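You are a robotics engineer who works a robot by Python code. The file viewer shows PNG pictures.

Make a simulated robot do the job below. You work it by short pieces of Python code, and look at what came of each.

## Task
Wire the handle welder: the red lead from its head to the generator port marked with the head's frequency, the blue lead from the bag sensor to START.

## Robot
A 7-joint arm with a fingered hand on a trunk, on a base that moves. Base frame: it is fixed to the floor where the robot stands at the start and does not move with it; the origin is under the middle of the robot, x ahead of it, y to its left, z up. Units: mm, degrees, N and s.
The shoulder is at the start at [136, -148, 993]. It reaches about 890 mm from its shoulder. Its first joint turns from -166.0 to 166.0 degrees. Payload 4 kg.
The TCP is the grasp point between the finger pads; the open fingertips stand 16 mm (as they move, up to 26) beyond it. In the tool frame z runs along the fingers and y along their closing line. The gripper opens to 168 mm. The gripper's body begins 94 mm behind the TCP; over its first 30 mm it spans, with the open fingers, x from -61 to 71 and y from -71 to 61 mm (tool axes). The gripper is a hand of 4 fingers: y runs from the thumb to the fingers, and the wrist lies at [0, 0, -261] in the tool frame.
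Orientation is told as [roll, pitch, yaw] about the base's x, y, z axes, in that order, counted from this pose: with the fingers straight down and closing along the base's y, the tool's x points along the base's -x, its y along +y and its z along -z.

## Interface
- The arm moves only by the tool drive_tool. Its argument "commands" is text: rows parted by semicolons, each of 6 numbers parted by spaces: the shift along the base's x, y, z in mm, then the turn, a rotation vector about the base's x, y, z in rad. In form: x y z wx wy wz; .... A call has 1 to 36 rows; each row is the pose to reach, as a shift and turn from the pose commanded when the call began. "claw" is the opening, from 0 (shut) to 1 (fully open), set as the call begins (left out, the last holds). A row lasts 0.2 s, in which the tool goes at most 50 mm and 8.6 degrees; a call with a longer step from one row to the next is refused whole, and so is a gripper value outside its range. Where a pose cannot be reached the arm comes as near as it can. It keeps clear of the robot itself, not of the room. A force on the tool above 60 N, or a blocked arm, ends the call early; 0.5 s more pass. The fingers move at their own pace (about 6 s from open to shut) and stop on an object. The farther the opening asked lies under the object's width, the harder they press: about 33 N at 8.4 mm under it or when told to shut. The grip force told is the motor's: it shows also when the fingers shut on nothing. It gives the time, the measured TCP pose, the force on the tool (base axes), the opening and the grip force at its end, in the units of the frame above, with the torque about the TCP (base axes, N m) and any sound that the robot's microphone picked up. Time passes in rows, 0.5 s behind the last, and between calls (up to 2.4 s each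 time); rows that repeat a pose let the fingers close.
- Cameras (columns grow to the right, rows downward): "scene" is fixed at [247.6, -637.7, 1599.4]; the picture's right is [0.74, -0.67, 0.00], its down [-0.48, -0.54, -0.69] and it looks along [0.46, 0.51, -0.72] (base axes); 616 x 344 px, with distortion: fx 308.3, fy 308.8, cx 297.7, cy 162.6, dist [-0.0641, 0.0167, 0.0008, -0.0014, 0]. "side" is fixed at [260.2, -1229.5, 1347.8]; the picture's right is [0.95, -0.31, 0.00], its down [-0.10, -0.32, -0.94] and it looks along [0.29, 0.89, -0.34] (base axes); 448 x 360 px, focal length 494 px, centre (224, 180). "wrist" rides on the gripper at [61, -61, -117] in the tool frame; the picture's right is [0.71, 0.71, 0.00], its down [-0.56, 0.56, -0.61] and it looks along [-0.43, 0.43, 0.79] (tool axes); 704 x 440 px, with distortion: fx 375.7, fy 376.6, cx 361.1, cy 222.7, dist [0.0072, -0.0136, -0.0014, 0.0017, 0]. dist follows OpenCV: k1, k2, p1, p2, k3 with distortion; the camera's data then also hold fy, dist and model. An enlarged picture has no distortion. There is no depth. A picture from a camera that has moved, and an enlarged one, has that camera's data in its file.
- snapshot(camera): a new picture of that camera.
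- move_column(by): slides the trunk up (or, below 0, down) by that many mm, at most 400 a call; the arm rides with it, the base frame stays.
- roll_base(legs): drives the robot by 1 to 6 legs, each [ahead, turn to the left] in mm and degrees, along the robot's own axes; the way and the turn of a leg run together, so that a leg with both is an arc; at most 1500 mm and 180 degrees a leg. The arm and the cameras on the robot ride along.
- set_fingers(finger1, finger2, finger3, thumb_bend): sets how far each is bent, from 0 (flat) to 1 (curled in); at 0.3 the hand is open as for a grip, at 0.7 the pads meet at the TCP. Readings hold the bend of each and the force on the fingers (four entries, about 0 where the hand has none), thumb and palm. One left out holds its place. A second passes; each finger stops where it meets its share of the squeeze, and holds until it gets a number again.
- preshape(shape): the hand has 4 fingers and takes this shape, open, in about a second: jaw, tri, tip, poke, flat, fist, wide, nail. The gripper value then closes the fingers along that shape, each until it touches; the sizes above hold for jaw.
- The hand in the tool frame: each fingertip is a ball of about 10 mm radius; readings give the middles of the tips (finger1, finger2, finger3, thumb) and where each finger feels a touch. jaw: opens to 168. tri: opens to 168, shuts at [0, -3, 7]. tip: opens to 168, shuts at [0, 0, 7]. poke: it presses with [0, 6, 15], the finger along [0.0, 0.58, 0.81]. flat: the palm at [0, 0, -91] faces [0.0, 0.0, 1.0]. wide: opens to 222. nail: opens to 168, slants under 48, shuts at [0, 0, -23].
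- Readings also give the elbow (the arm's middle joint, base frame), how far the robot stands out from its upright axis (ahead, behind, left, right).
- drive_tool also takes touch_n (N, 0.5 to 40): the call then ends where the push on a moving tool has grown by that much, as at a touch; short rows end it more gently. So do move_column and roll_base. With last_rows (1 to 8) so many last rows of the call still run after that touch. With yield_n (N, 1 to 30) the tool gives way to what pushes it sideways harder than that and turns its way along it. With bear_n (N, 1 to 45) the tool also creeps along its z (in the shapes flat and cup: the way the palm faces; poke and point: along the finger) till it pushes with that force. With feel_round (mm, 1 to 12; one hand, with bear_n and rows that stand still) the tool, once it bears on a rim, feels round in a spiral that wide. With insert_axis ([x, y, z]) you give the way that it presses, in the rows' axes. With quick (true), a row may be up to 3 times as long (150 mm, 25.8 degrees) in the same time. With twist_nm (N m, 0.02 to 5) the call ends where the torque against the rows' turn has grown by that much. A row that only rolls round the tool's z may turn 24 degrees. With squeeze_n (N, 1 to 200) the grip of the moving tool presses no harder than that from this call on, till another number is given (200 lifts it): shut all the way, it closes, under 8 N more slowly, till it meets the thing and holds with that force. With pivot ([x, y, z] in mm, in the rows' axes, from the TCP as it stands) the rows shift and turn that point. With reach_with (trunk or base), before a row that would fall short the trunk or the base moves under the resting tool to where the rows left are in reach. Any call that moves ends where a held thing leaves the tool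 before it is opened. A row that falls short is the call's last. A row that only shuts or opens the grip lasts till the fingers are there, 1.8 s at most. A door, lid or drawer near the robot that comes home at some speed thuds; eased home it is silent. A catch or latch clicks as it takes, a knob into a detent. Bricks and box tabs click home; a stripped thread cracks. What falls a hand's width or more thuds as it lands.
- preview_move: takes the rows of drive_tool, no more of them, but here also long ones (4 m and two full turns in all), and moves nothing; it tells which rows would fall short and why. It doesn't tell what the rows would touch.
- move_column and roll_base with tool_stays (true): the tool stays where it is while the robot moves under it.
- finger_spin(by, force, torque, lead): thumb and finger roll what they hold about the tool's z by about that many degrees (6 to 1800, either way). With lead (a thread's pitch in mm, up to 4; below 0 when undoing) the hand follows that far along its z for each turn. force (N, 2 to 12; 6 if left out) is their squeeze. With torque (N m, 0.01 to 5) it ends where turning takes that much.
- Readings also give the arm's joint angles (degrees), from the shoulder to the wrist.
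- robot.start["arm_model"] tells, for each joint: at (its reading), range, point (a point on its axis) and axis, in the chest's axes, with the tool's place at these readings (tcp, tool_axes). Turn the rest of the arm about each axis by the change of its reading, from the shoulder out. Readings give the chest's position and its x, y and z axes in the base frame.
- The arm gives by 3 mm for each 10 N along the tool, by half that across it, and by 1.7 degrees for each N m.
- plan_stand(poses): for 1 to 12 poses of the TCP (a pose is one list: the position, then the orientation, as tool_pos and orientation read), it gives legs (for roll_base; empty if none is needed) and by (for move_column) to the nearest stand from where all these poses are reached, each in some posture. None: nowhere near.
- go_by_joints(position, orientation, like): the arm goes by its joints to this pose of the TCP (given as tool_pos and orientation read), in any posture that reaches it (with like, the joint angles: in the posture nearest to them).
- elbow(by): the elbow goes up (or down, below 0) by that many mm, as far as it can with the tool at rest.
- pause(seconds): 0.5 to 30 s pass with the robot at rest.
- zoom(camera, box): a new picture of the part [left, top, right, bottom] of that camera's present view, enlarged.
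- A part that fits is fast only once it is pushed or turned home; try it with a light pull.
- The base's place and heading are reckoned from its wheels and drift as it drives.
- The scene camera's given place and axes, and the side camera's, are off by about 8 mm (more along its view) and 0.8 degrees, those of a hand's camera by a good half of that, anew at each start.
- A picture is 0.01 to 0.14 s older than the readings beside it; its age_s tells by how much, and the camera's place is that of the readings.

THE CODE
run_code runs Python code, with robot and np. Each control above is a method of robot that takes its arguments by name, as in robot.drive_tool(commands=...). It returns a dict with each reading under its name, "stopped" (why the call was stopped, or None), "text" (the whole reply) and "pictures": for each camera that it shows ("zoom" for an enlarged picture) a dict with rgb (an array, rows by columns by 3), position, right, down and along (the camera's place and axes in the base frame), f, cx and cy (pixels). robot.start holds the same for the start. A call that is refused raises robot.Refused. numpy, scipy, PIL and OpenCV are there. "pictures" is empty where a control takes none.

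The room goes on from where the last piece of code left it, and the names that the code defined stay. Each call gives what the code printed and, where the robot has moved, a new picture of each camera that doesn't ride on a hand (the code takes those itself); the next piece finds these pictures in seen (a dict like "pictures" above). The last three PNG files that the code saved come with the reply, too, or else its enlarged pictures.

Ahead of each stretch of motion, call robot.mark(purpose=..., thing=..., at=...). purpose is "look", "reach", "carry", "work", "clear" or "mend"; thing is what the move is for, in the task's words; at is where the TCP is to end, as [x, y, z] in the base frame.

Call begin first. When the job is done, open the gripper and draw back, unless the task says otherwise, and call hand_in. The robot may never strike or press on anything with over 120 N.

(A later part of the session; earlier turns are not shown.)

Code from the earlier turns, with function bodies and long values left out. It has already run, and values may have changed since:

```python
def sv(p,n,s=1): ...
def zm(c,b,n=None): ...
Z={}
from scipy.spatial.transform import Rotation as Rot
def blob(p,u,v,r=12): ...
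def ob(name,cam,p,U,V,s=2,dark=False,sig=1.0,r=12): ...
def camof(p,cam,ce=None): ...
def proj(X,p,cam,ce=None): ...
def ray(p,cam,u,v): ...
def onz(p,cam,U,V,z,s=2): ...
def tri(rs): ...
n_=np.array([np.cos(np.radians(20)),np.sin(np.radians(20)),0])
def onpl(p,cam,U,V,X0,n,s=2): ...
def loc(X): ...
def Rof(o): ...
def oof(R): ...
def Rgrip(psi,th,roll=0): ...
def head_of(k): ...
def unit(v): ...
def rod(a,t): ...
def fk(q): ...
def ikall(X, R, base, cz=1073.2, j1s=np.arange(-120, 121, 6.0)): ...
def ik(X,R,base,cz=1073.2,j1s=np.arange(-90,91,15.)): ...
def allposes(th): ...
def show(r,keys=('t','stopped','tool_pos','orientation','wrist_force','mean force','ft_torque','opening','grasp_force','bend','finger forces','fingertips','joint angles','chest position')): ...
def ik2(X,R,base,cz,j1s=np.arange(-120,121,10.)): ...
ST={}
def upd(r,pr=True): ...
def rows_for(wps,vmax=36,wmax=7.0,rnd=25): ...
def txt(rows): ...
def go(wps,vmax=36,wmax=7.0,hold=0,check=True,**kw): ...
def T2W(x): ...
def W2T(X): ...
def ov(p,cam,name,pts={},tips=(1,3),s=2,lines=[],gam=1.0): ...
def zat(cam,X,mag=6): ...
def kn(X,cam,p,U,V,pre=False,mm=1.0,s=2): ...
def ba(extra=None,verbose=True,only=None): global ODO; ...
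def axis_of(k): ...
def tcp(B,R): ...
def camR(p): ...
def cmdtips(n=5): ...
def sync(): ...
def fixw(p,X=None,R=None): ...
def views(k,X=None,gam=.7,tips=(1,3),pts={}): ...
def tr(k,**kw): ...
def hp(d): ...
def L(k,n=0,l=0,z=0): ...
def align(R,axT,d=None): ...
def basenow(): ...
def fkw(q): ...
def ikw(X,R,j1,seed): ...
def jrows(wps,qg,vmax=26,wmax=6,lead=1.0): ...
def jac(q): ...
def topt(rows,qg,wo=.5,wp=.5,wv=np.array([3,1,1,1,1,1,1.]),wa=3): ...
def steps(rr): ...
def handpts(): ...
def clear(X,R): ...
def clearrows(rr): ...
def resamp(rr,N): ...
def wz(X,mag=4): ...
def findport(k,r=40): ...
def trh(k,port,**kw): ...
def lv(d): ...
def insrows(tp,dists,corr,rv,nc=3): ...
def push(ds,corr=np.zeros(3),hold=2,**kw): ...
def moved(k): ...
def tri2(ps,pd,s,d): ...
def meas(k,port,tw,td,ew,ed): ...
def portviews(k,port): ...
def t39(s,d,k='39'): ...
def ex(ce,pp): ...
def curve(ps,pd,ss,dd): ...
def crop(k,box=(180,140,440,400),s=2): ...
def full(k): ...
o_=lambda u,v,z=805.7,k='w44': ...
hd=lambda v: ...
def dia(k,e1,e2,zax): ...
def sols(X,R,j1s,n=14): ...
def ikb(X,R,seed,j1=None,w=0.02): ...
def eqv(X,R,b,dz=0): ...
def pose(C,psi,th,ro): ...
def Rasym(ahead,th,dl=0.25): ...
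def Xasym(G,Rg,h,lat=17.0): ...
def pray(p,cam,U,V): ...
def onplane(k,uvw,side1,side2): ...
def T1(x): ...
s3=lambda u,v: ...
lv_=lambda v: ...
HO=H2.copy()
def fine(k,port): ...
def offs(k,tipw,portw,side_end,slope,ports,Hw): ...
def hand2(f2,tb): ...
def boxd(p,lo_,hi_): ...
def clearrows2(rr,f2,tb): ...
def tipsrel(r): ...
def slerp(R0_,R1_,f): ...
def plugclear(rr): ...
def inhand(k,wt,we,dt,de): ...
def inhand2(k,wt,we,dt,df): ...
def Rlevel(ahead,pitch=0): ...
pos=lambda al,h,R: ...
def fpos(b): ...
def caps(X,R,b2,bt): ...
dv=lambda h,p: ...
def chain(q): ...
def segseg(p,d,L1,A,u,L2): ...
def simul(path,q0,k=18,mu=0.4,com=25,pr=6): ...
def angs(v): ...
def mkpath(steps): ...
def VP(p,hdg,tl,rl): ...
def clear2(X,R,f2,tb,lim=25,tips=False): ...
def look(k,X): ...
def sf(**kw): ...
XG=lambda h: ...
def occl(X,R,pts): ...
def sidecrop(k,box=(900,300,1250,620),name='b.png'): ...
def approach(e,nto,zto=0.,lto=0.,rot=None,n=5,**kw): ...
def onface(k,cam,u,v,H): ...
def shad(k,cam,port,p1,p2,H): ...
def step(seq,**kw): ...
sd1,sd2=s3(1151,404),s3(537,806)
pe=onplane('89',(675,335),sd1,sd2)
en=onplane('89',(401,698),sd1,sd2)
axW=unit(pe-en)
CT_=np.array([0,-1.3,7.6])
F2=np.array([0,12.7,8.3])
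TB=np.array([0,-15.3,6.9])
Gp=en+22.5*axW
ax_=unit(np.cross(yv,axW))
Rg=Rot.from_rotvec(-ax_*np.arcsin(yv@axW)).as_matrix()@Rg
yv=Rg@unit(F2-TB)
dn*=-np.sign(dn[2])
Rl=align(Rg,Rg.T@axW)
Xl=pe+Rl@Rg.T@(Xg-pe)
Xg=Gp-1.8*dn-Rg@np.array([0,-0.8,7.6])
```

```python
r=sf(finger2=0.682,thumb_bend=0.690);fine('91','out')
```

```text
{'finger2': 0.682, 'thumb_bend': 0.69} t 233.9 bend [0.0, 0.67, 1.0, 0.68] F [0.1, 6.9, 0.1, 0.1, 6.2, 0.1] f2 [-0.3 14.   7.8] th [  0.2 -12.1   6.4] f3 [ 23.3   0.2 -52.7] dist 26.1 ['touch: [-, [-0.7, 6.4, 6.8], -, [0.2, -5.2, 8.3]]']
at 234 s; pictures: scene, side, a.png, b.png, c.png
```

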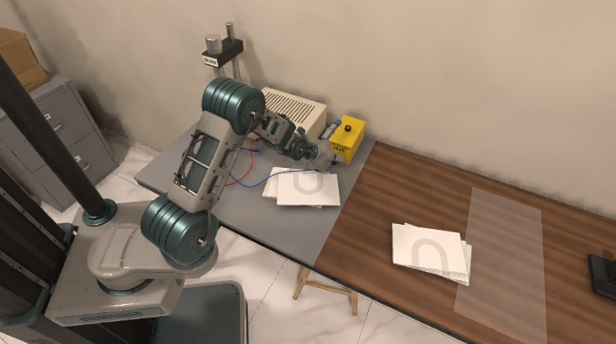

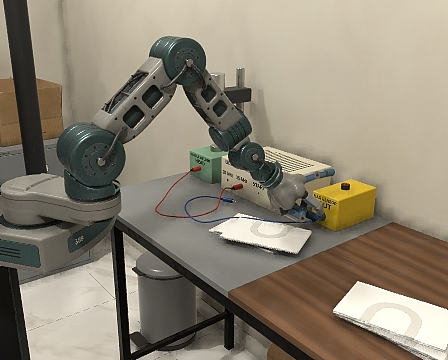

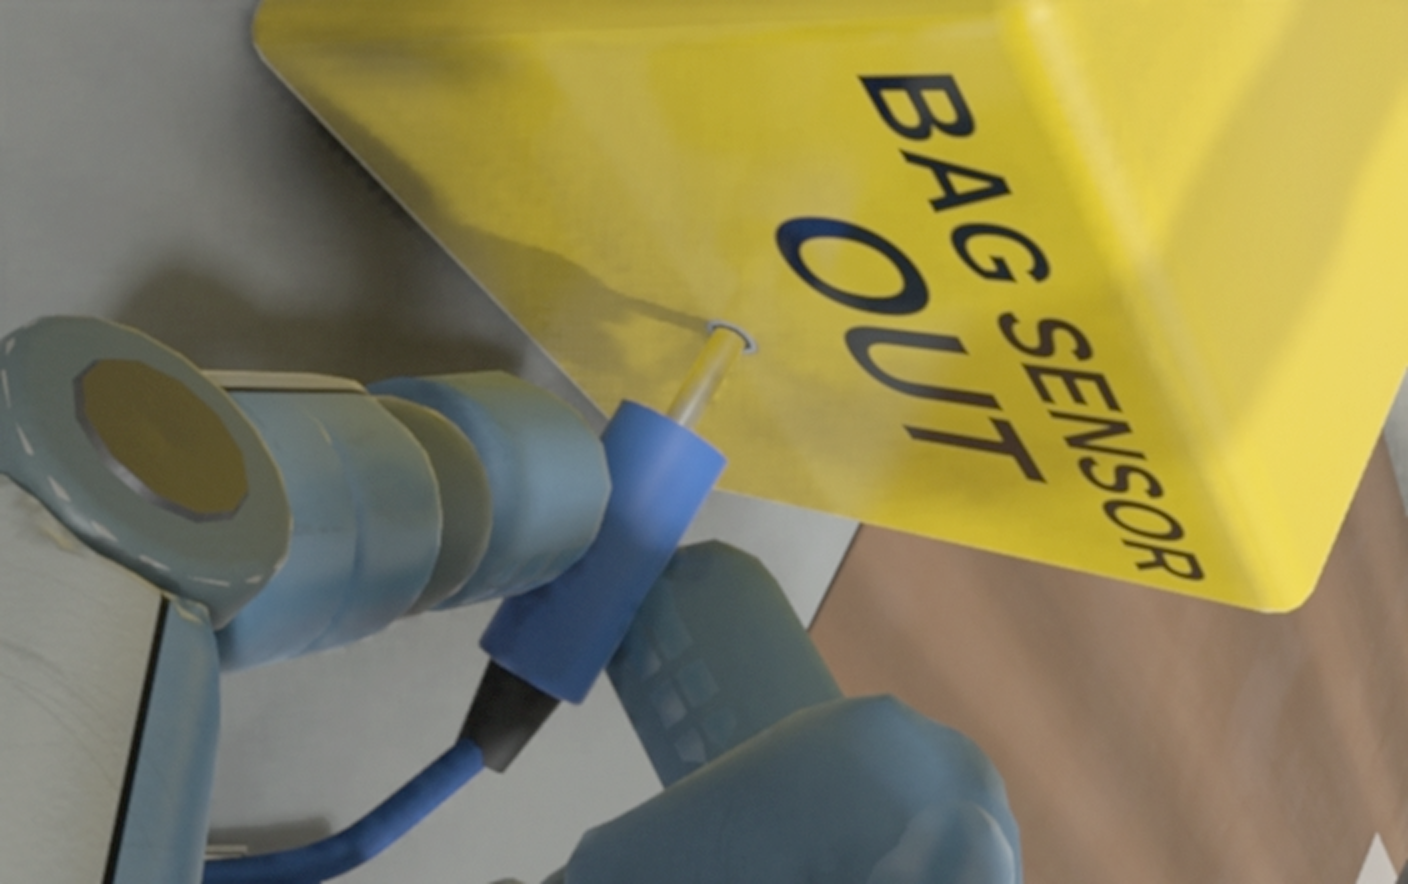

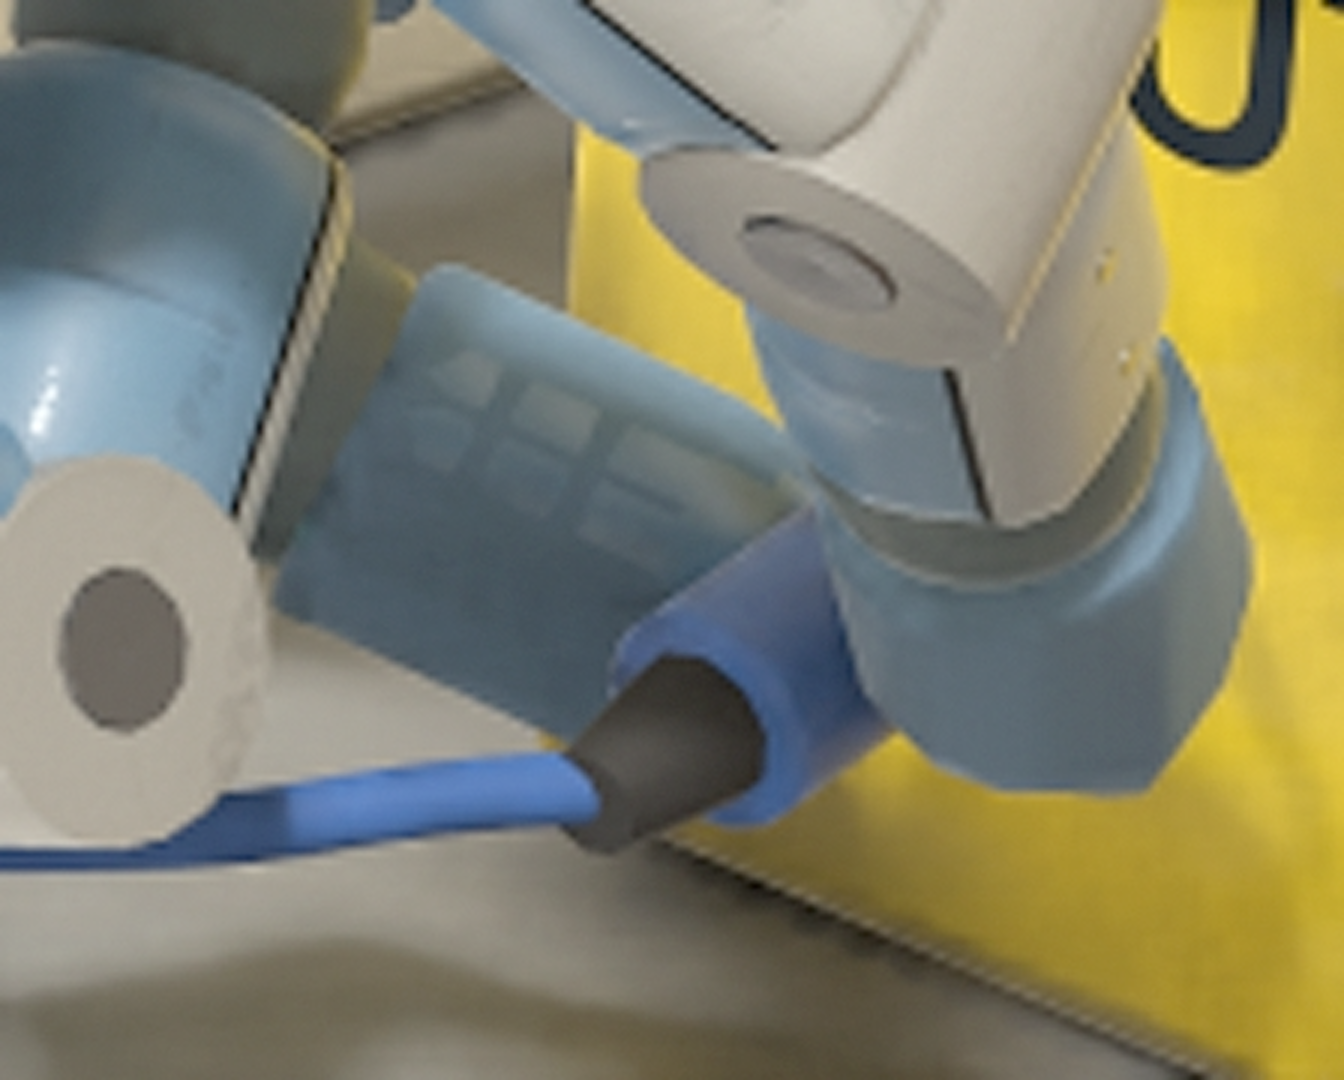

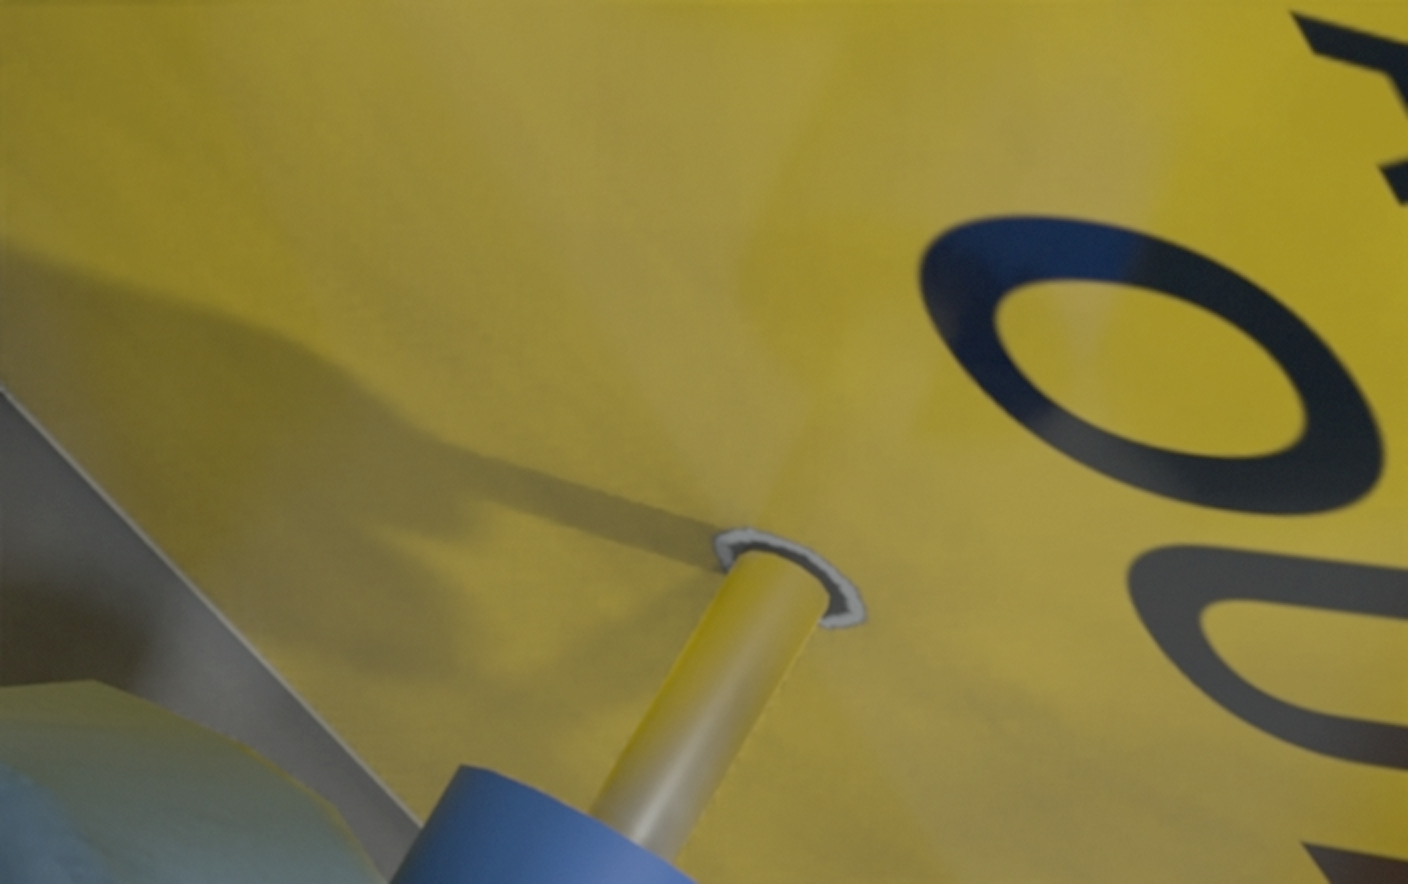

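```python
sd1,sd2=s3(1151,404),s3(592,805)
pe=onplane('91',(728,340),sd1,sd2);en=onplane('91',(485,752),sd1,sd2)
axW=unit(pe-en);print(pe,en,np.linalg.norm(pe-en),hd(axW),np.degrees(np.arcsin(axW[2])),lv(pe-HO),lv(en-pe))
Rl=align(ST['R'],ST['R'].T@axW);rv=Rot.from_matrix(Rl@ST['R'].T).as_rotvec();pv_=pe+1.0*n_
rows=[]
for u_,dn_ in ((.12,0),(.32,0),(.55,0),(.78,0),(.93,.3),(1,.9),(1,1.7),(1,2.4)):
    Rr=Rot.from_rotvec(rv*u_).as_matrix();rows.append(np.r_[pv_+Rr@(ST['X']-pv_)-ST['X']+dn_*n_,rv*u_])
print(clearrows2(rows,F2,TB))
robot.mark(purpose='work',thing='blue lead',at=[float(v) for v in np.round(ST['X']+rows[-1][:3]+7*n_)])
r=upd(robot.drive_tool(commands=txt(rows)));sync();fine('92','out')
```

```text
[ 889.12 -166.42  838.55] [ 845.18 -188.29  830.55] 49.72698708181333 26.464704391372997 9.266223071997146 [-1.7   0.02  0.03] [-48.77  -5.53  -8.01]
{'gen': (25.7, 'cam'), 'sens': (12.8, 'tip'), 'lamp': (8.0, 'f1'), 'low': (20.0, 'f3'), 'table': (21.3, 'tip'), 'top': (15.6, 'f3')}
t: 235.7 | tool_pos: [859.2, -172.6, 846.2] | orientation: [24.6, 32.2, -153.5] | wrist_force: [-2.2, 0.0, -1.0] | ft_torque: [0.0, 0.0, -0.02] | opening: 113.9 | grasp_force: 7.2 | bend: [0.0, 0.68, 1.0, 0.67] | finger forces: [0.0, 7.2, 0.0, 0.1, 6.5, 0.0] | fingertips: [[126.8, 0.0, -15.6], [0.2, 14.1, 7.7], [23.3, 0.2, -52.7], [-0.1, -12.8, 4.6]] | touch: [-, [-1.1, 7.4, 7.1], -, [-0.1, -6.1, 7.2]] | joint angles: [-0.1, -52.1, 39.7, 103.8, 19.4, 1.2, 81.1] | joints allow a turn about the tool's z of: [90.0, -250.0] | robot x, y, heading: [132.4, -90.2, -35.1] | chest position: [132.5, -93.7, 1073.4] | stops so far: 1
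at 236 s; pictures: scene, side, a.png, b.png, c.png
```

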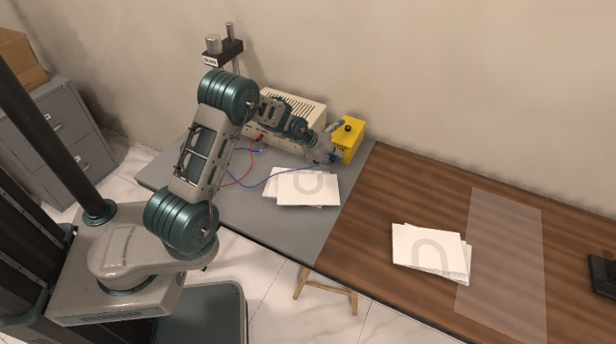

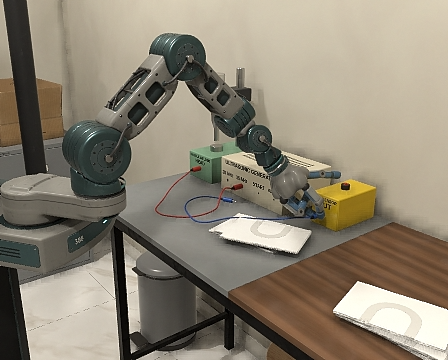

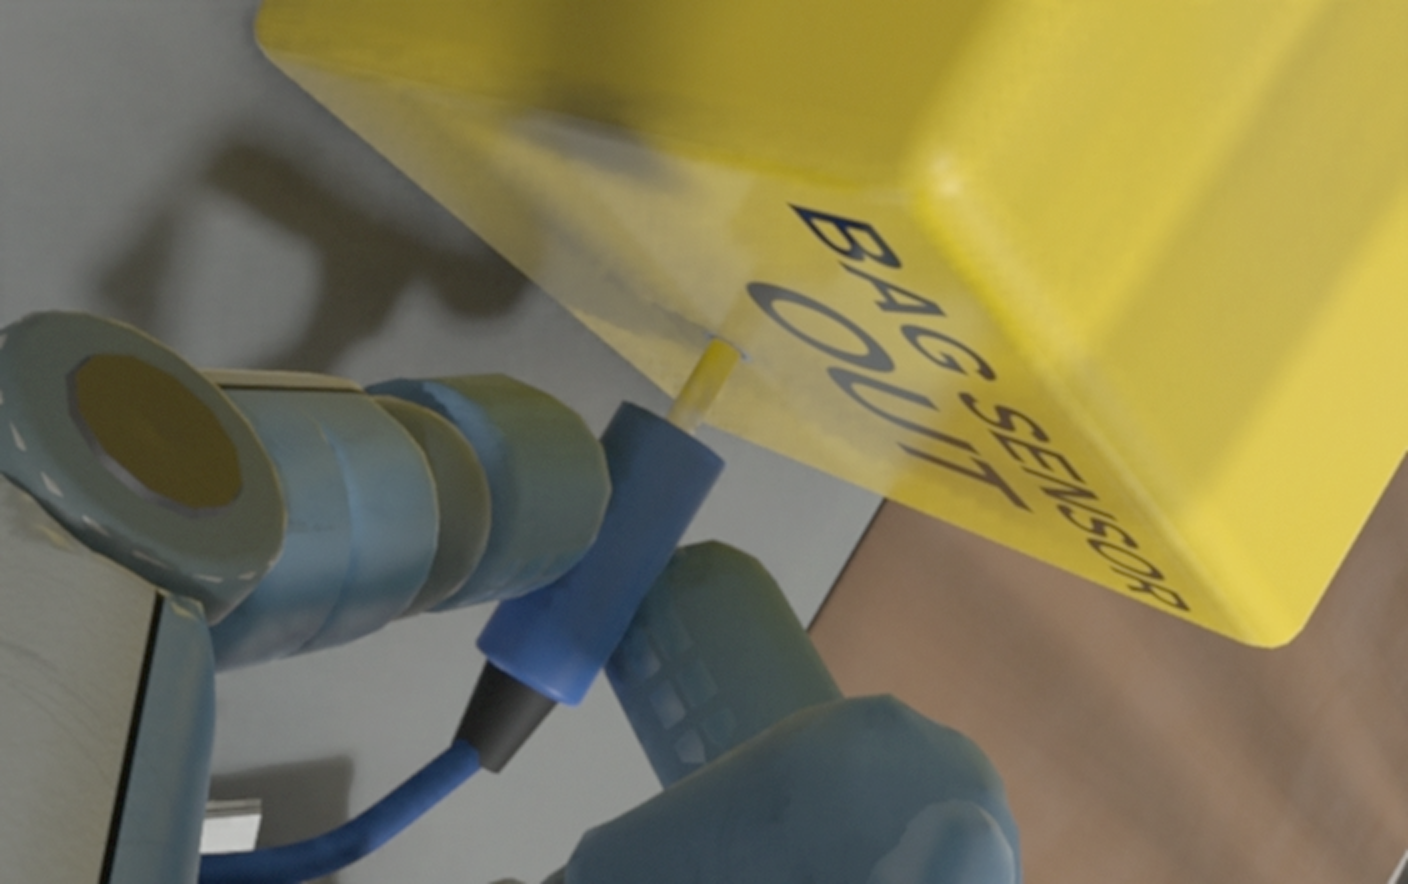

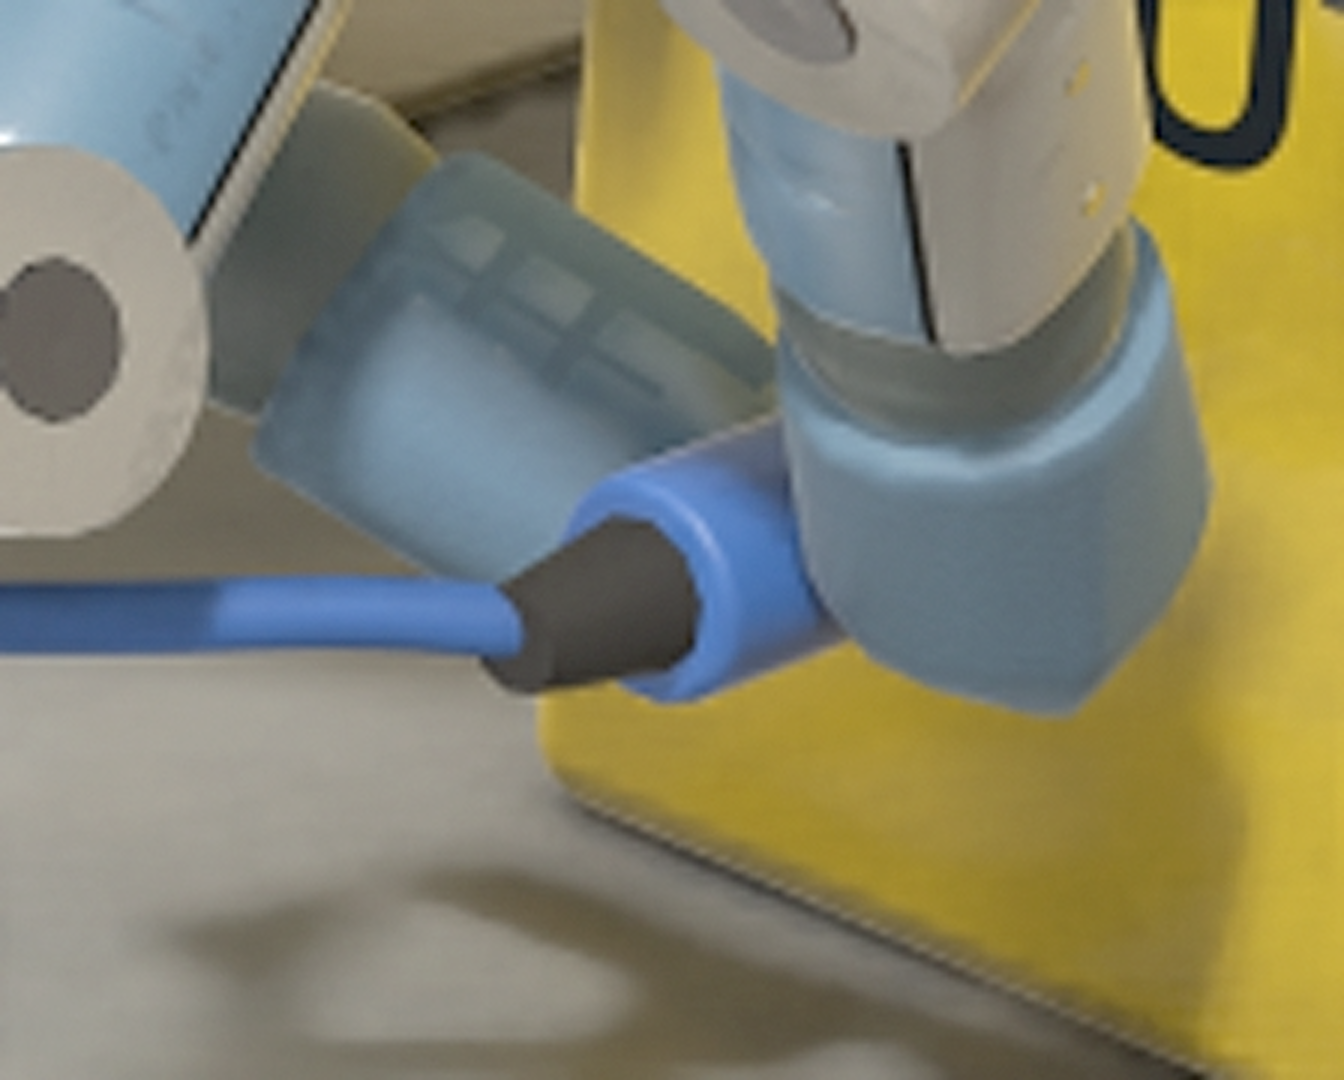

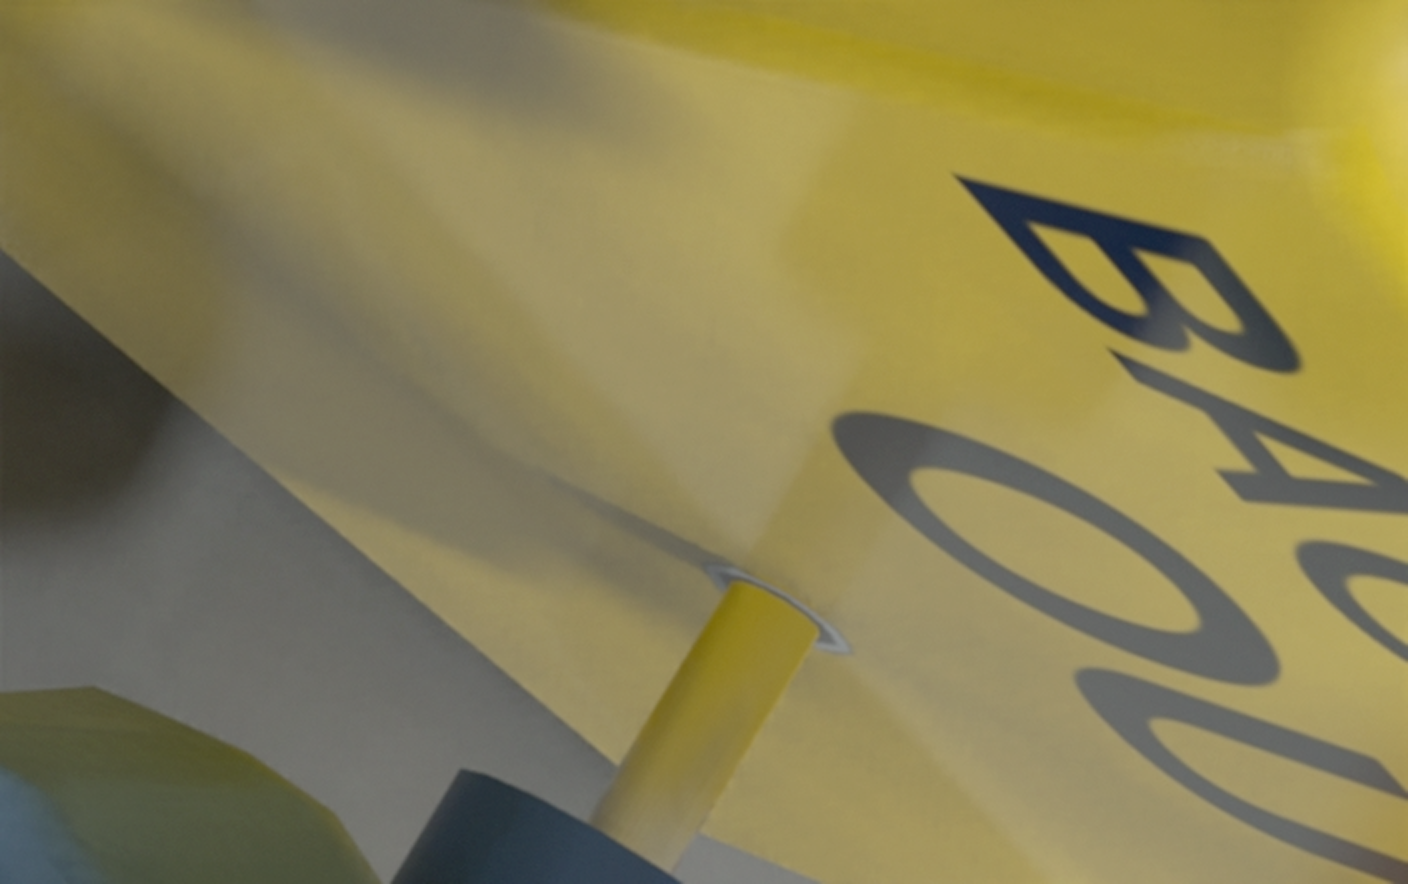

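```python
r=step([(1,0,0),(2,0,0),(3,0,0),(4,0,0),(5,0,0),(5,0,0),(5,0,0)],touch_n=9);fine('93','out');moved('out')
```

```text
t: 237.2 | tool_pos: [864.8, -170.4, 846.9] | orientation: [24.6, 32.2, -153.5] | wrist_force: [-4.6, -1.8, -1.1] | mean force: [-3.76, -1.48, 0.35] | ft_torque: [0.01, -0.01, -0.04] | opening: 113.7 | grasp_force: 7.5 | bend: [0.0, 0.68, 1.0, 0.67] | finger forces: [0.0, 7.4, 0.1, 0.1, 6.9, 0.1] | fingertips: [[126.8, 0.0, -15.6], [0.2, 14.1, 7.7], [23.3, 0.2, -52.7], [0.0, -12.3, 5.1]] | touch: [-, [-0.6, 6.1, 6.8], -, [-1.1, -5.0, 7.2]] | joint angles: [-0.7, -51.5, 40.2, 102.6, 19.4, 1.9, 80.8] | joints allow a turn about the tool's z of: [90.0, -250.0] | robot x, y, heading: [132.4, -90.2, -35.1] | chest position: [132.3, -93.8, 1073.4] | stops so far: 1
out shift mm [None, None]
at 237 s; pictures: scene, side, a.png, b.png, c.png
```

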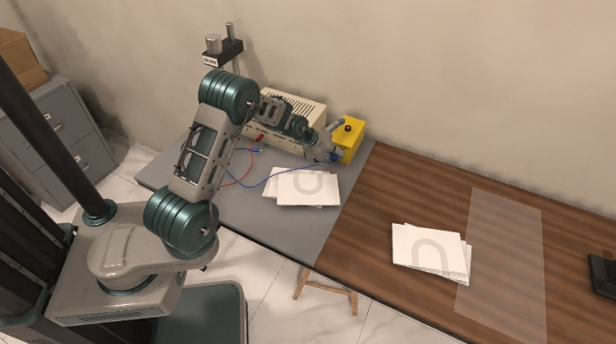

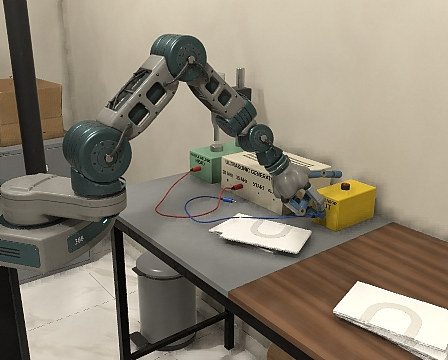

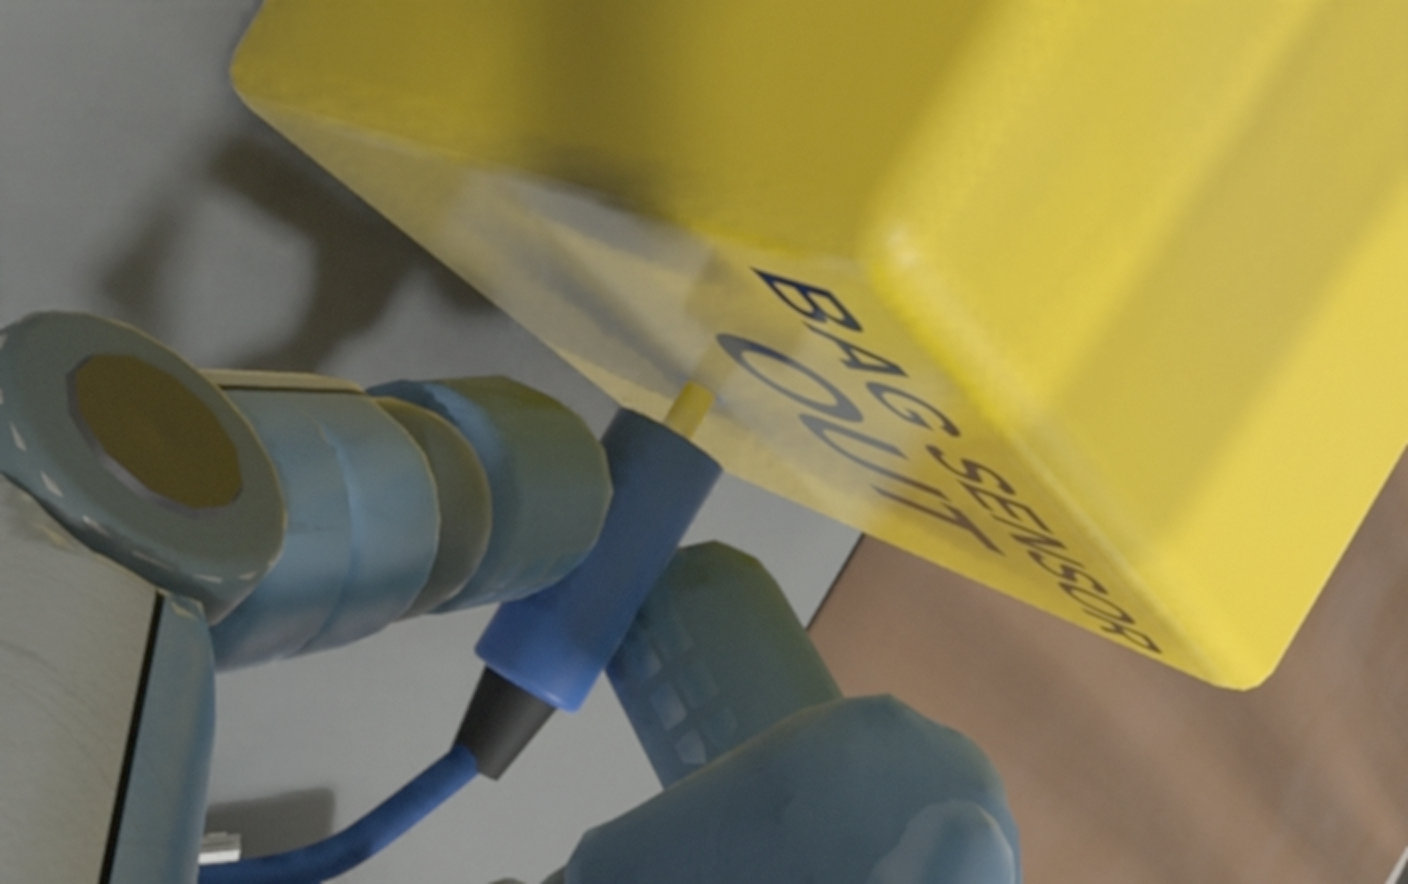

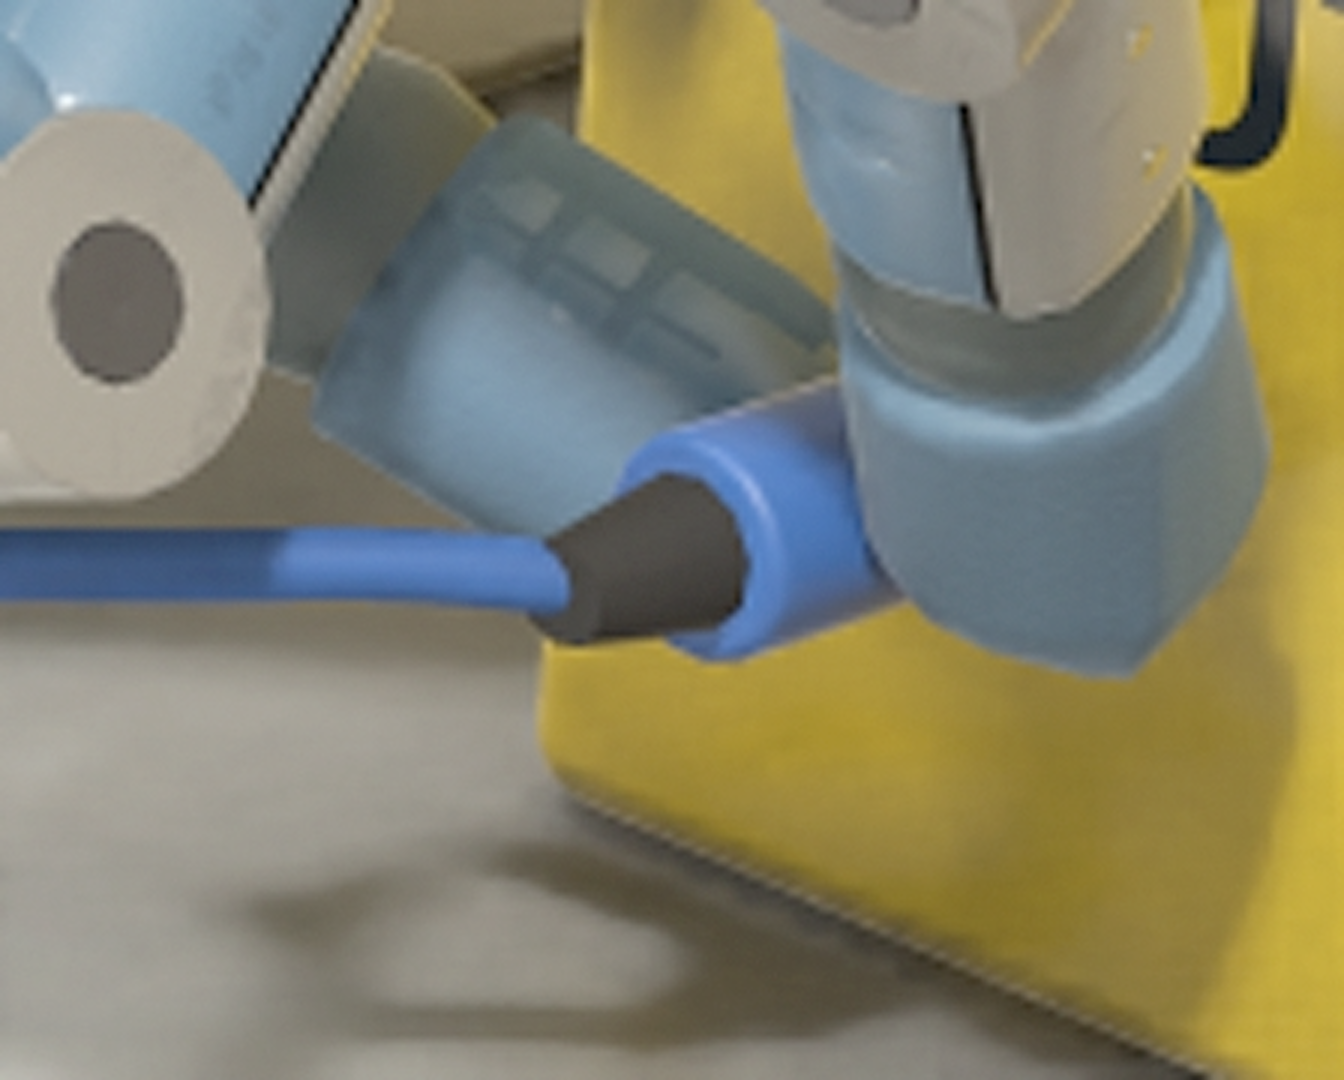

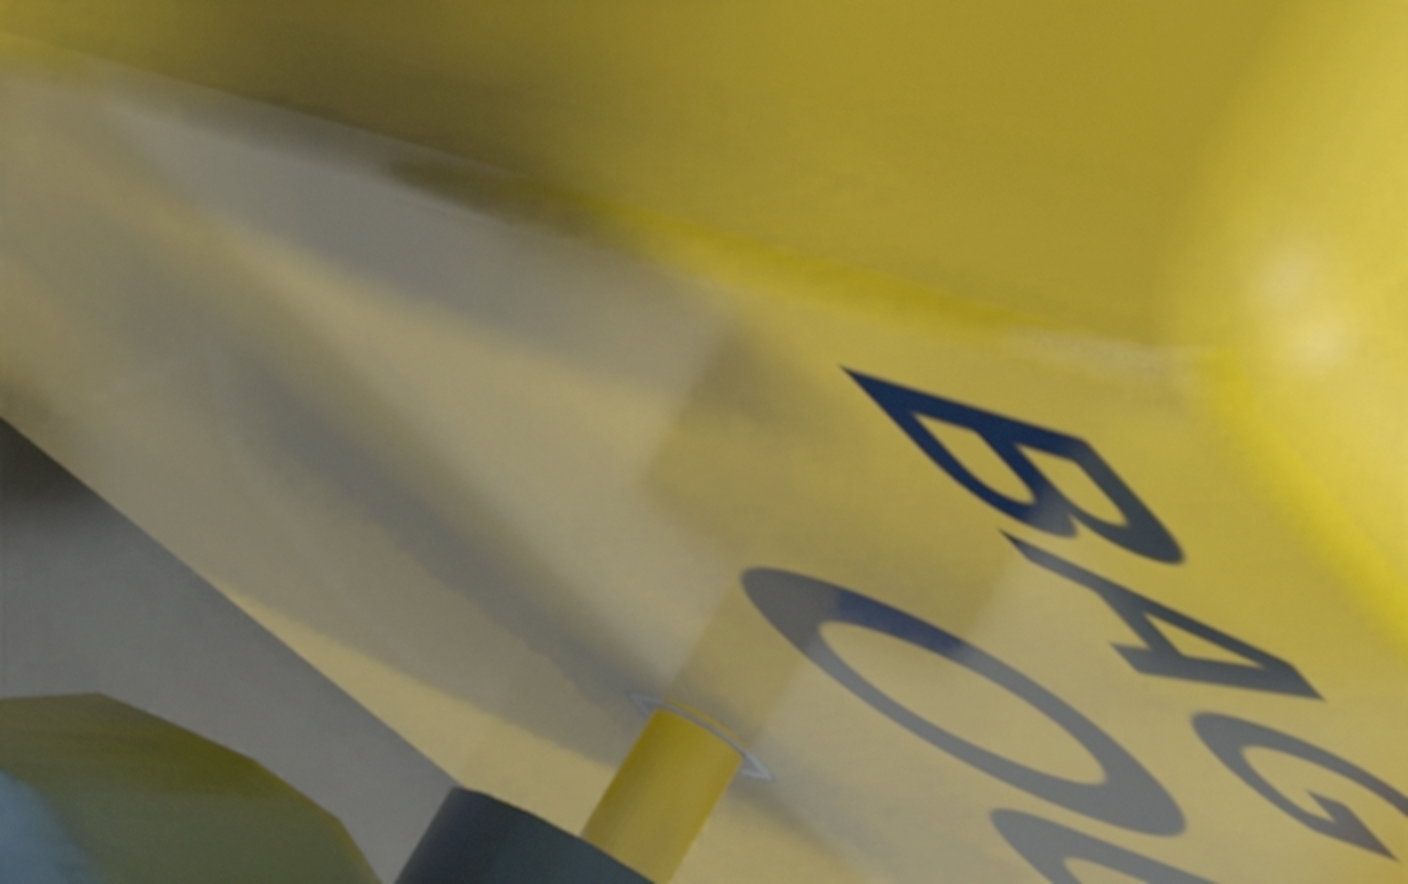

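```python
r=sf(finger2=0.66,thumb_bend=0.66)
r=step([(-3,0,-0.2),(-9,0,-0.7),(-15,0,-1.2),(-19,0,-1.5),(-20.5,0,-1.5)]);fine('94','out');ov(Z['w94'],'wrist','a.png',tips=(1,3),gam=.7);ov(Z['d94'],'side','b.png',tips=(1,3),s=3,gam=.7)
```

```text
{'finger2': 0.66, 'thumb_bend': 0.66} t 238.4 bend [0.0, 0.66, 1.0, 0.66] F [0.0, 0.0, 0.1, 0.0, 0.0, 0.1] f2 [-0.2 17.9  7.1] th [ -0.2 -16.5   6.1] f3 [ 23.3   0.2 -52.7] dist 34.4 []
t: 239.7 | tool_pos: [846.2, -178.2, 843.6] | orientation: [24.6, 32.2, -153.4] | wrist_force: [-0.4, 0.3, 0.3] | ft_torque: [-0.02, 0.01, 0.01] | opening: 114.7 | grasp_force: 0.1 | bend: [0.0, 0.66, 1.0, 0.66] | finger forces: [0.0, 0.0, 0.0, 0.1, 0.0, 0.1] | fingertips: [[126.8, 0.0, -15.6], [-0.2, 17.9, 7.1], [23.3, 0.2, -52.7], [0.1, -17.6, 7.3]] | joint angles: [1.1, -53.6, 38.1, 107.4, 19.5, -0.8, 82.0] | joints allow a turn about the tool's z of: [90.0, -250.0] | robot x, y, heading: [132.4, -90.2, -35.1] | chest position: [132.7, -93.8, 1073.4] | stops so far: 1
at 240 s; pictures: scene, side, c.png, a.png, b.png
```

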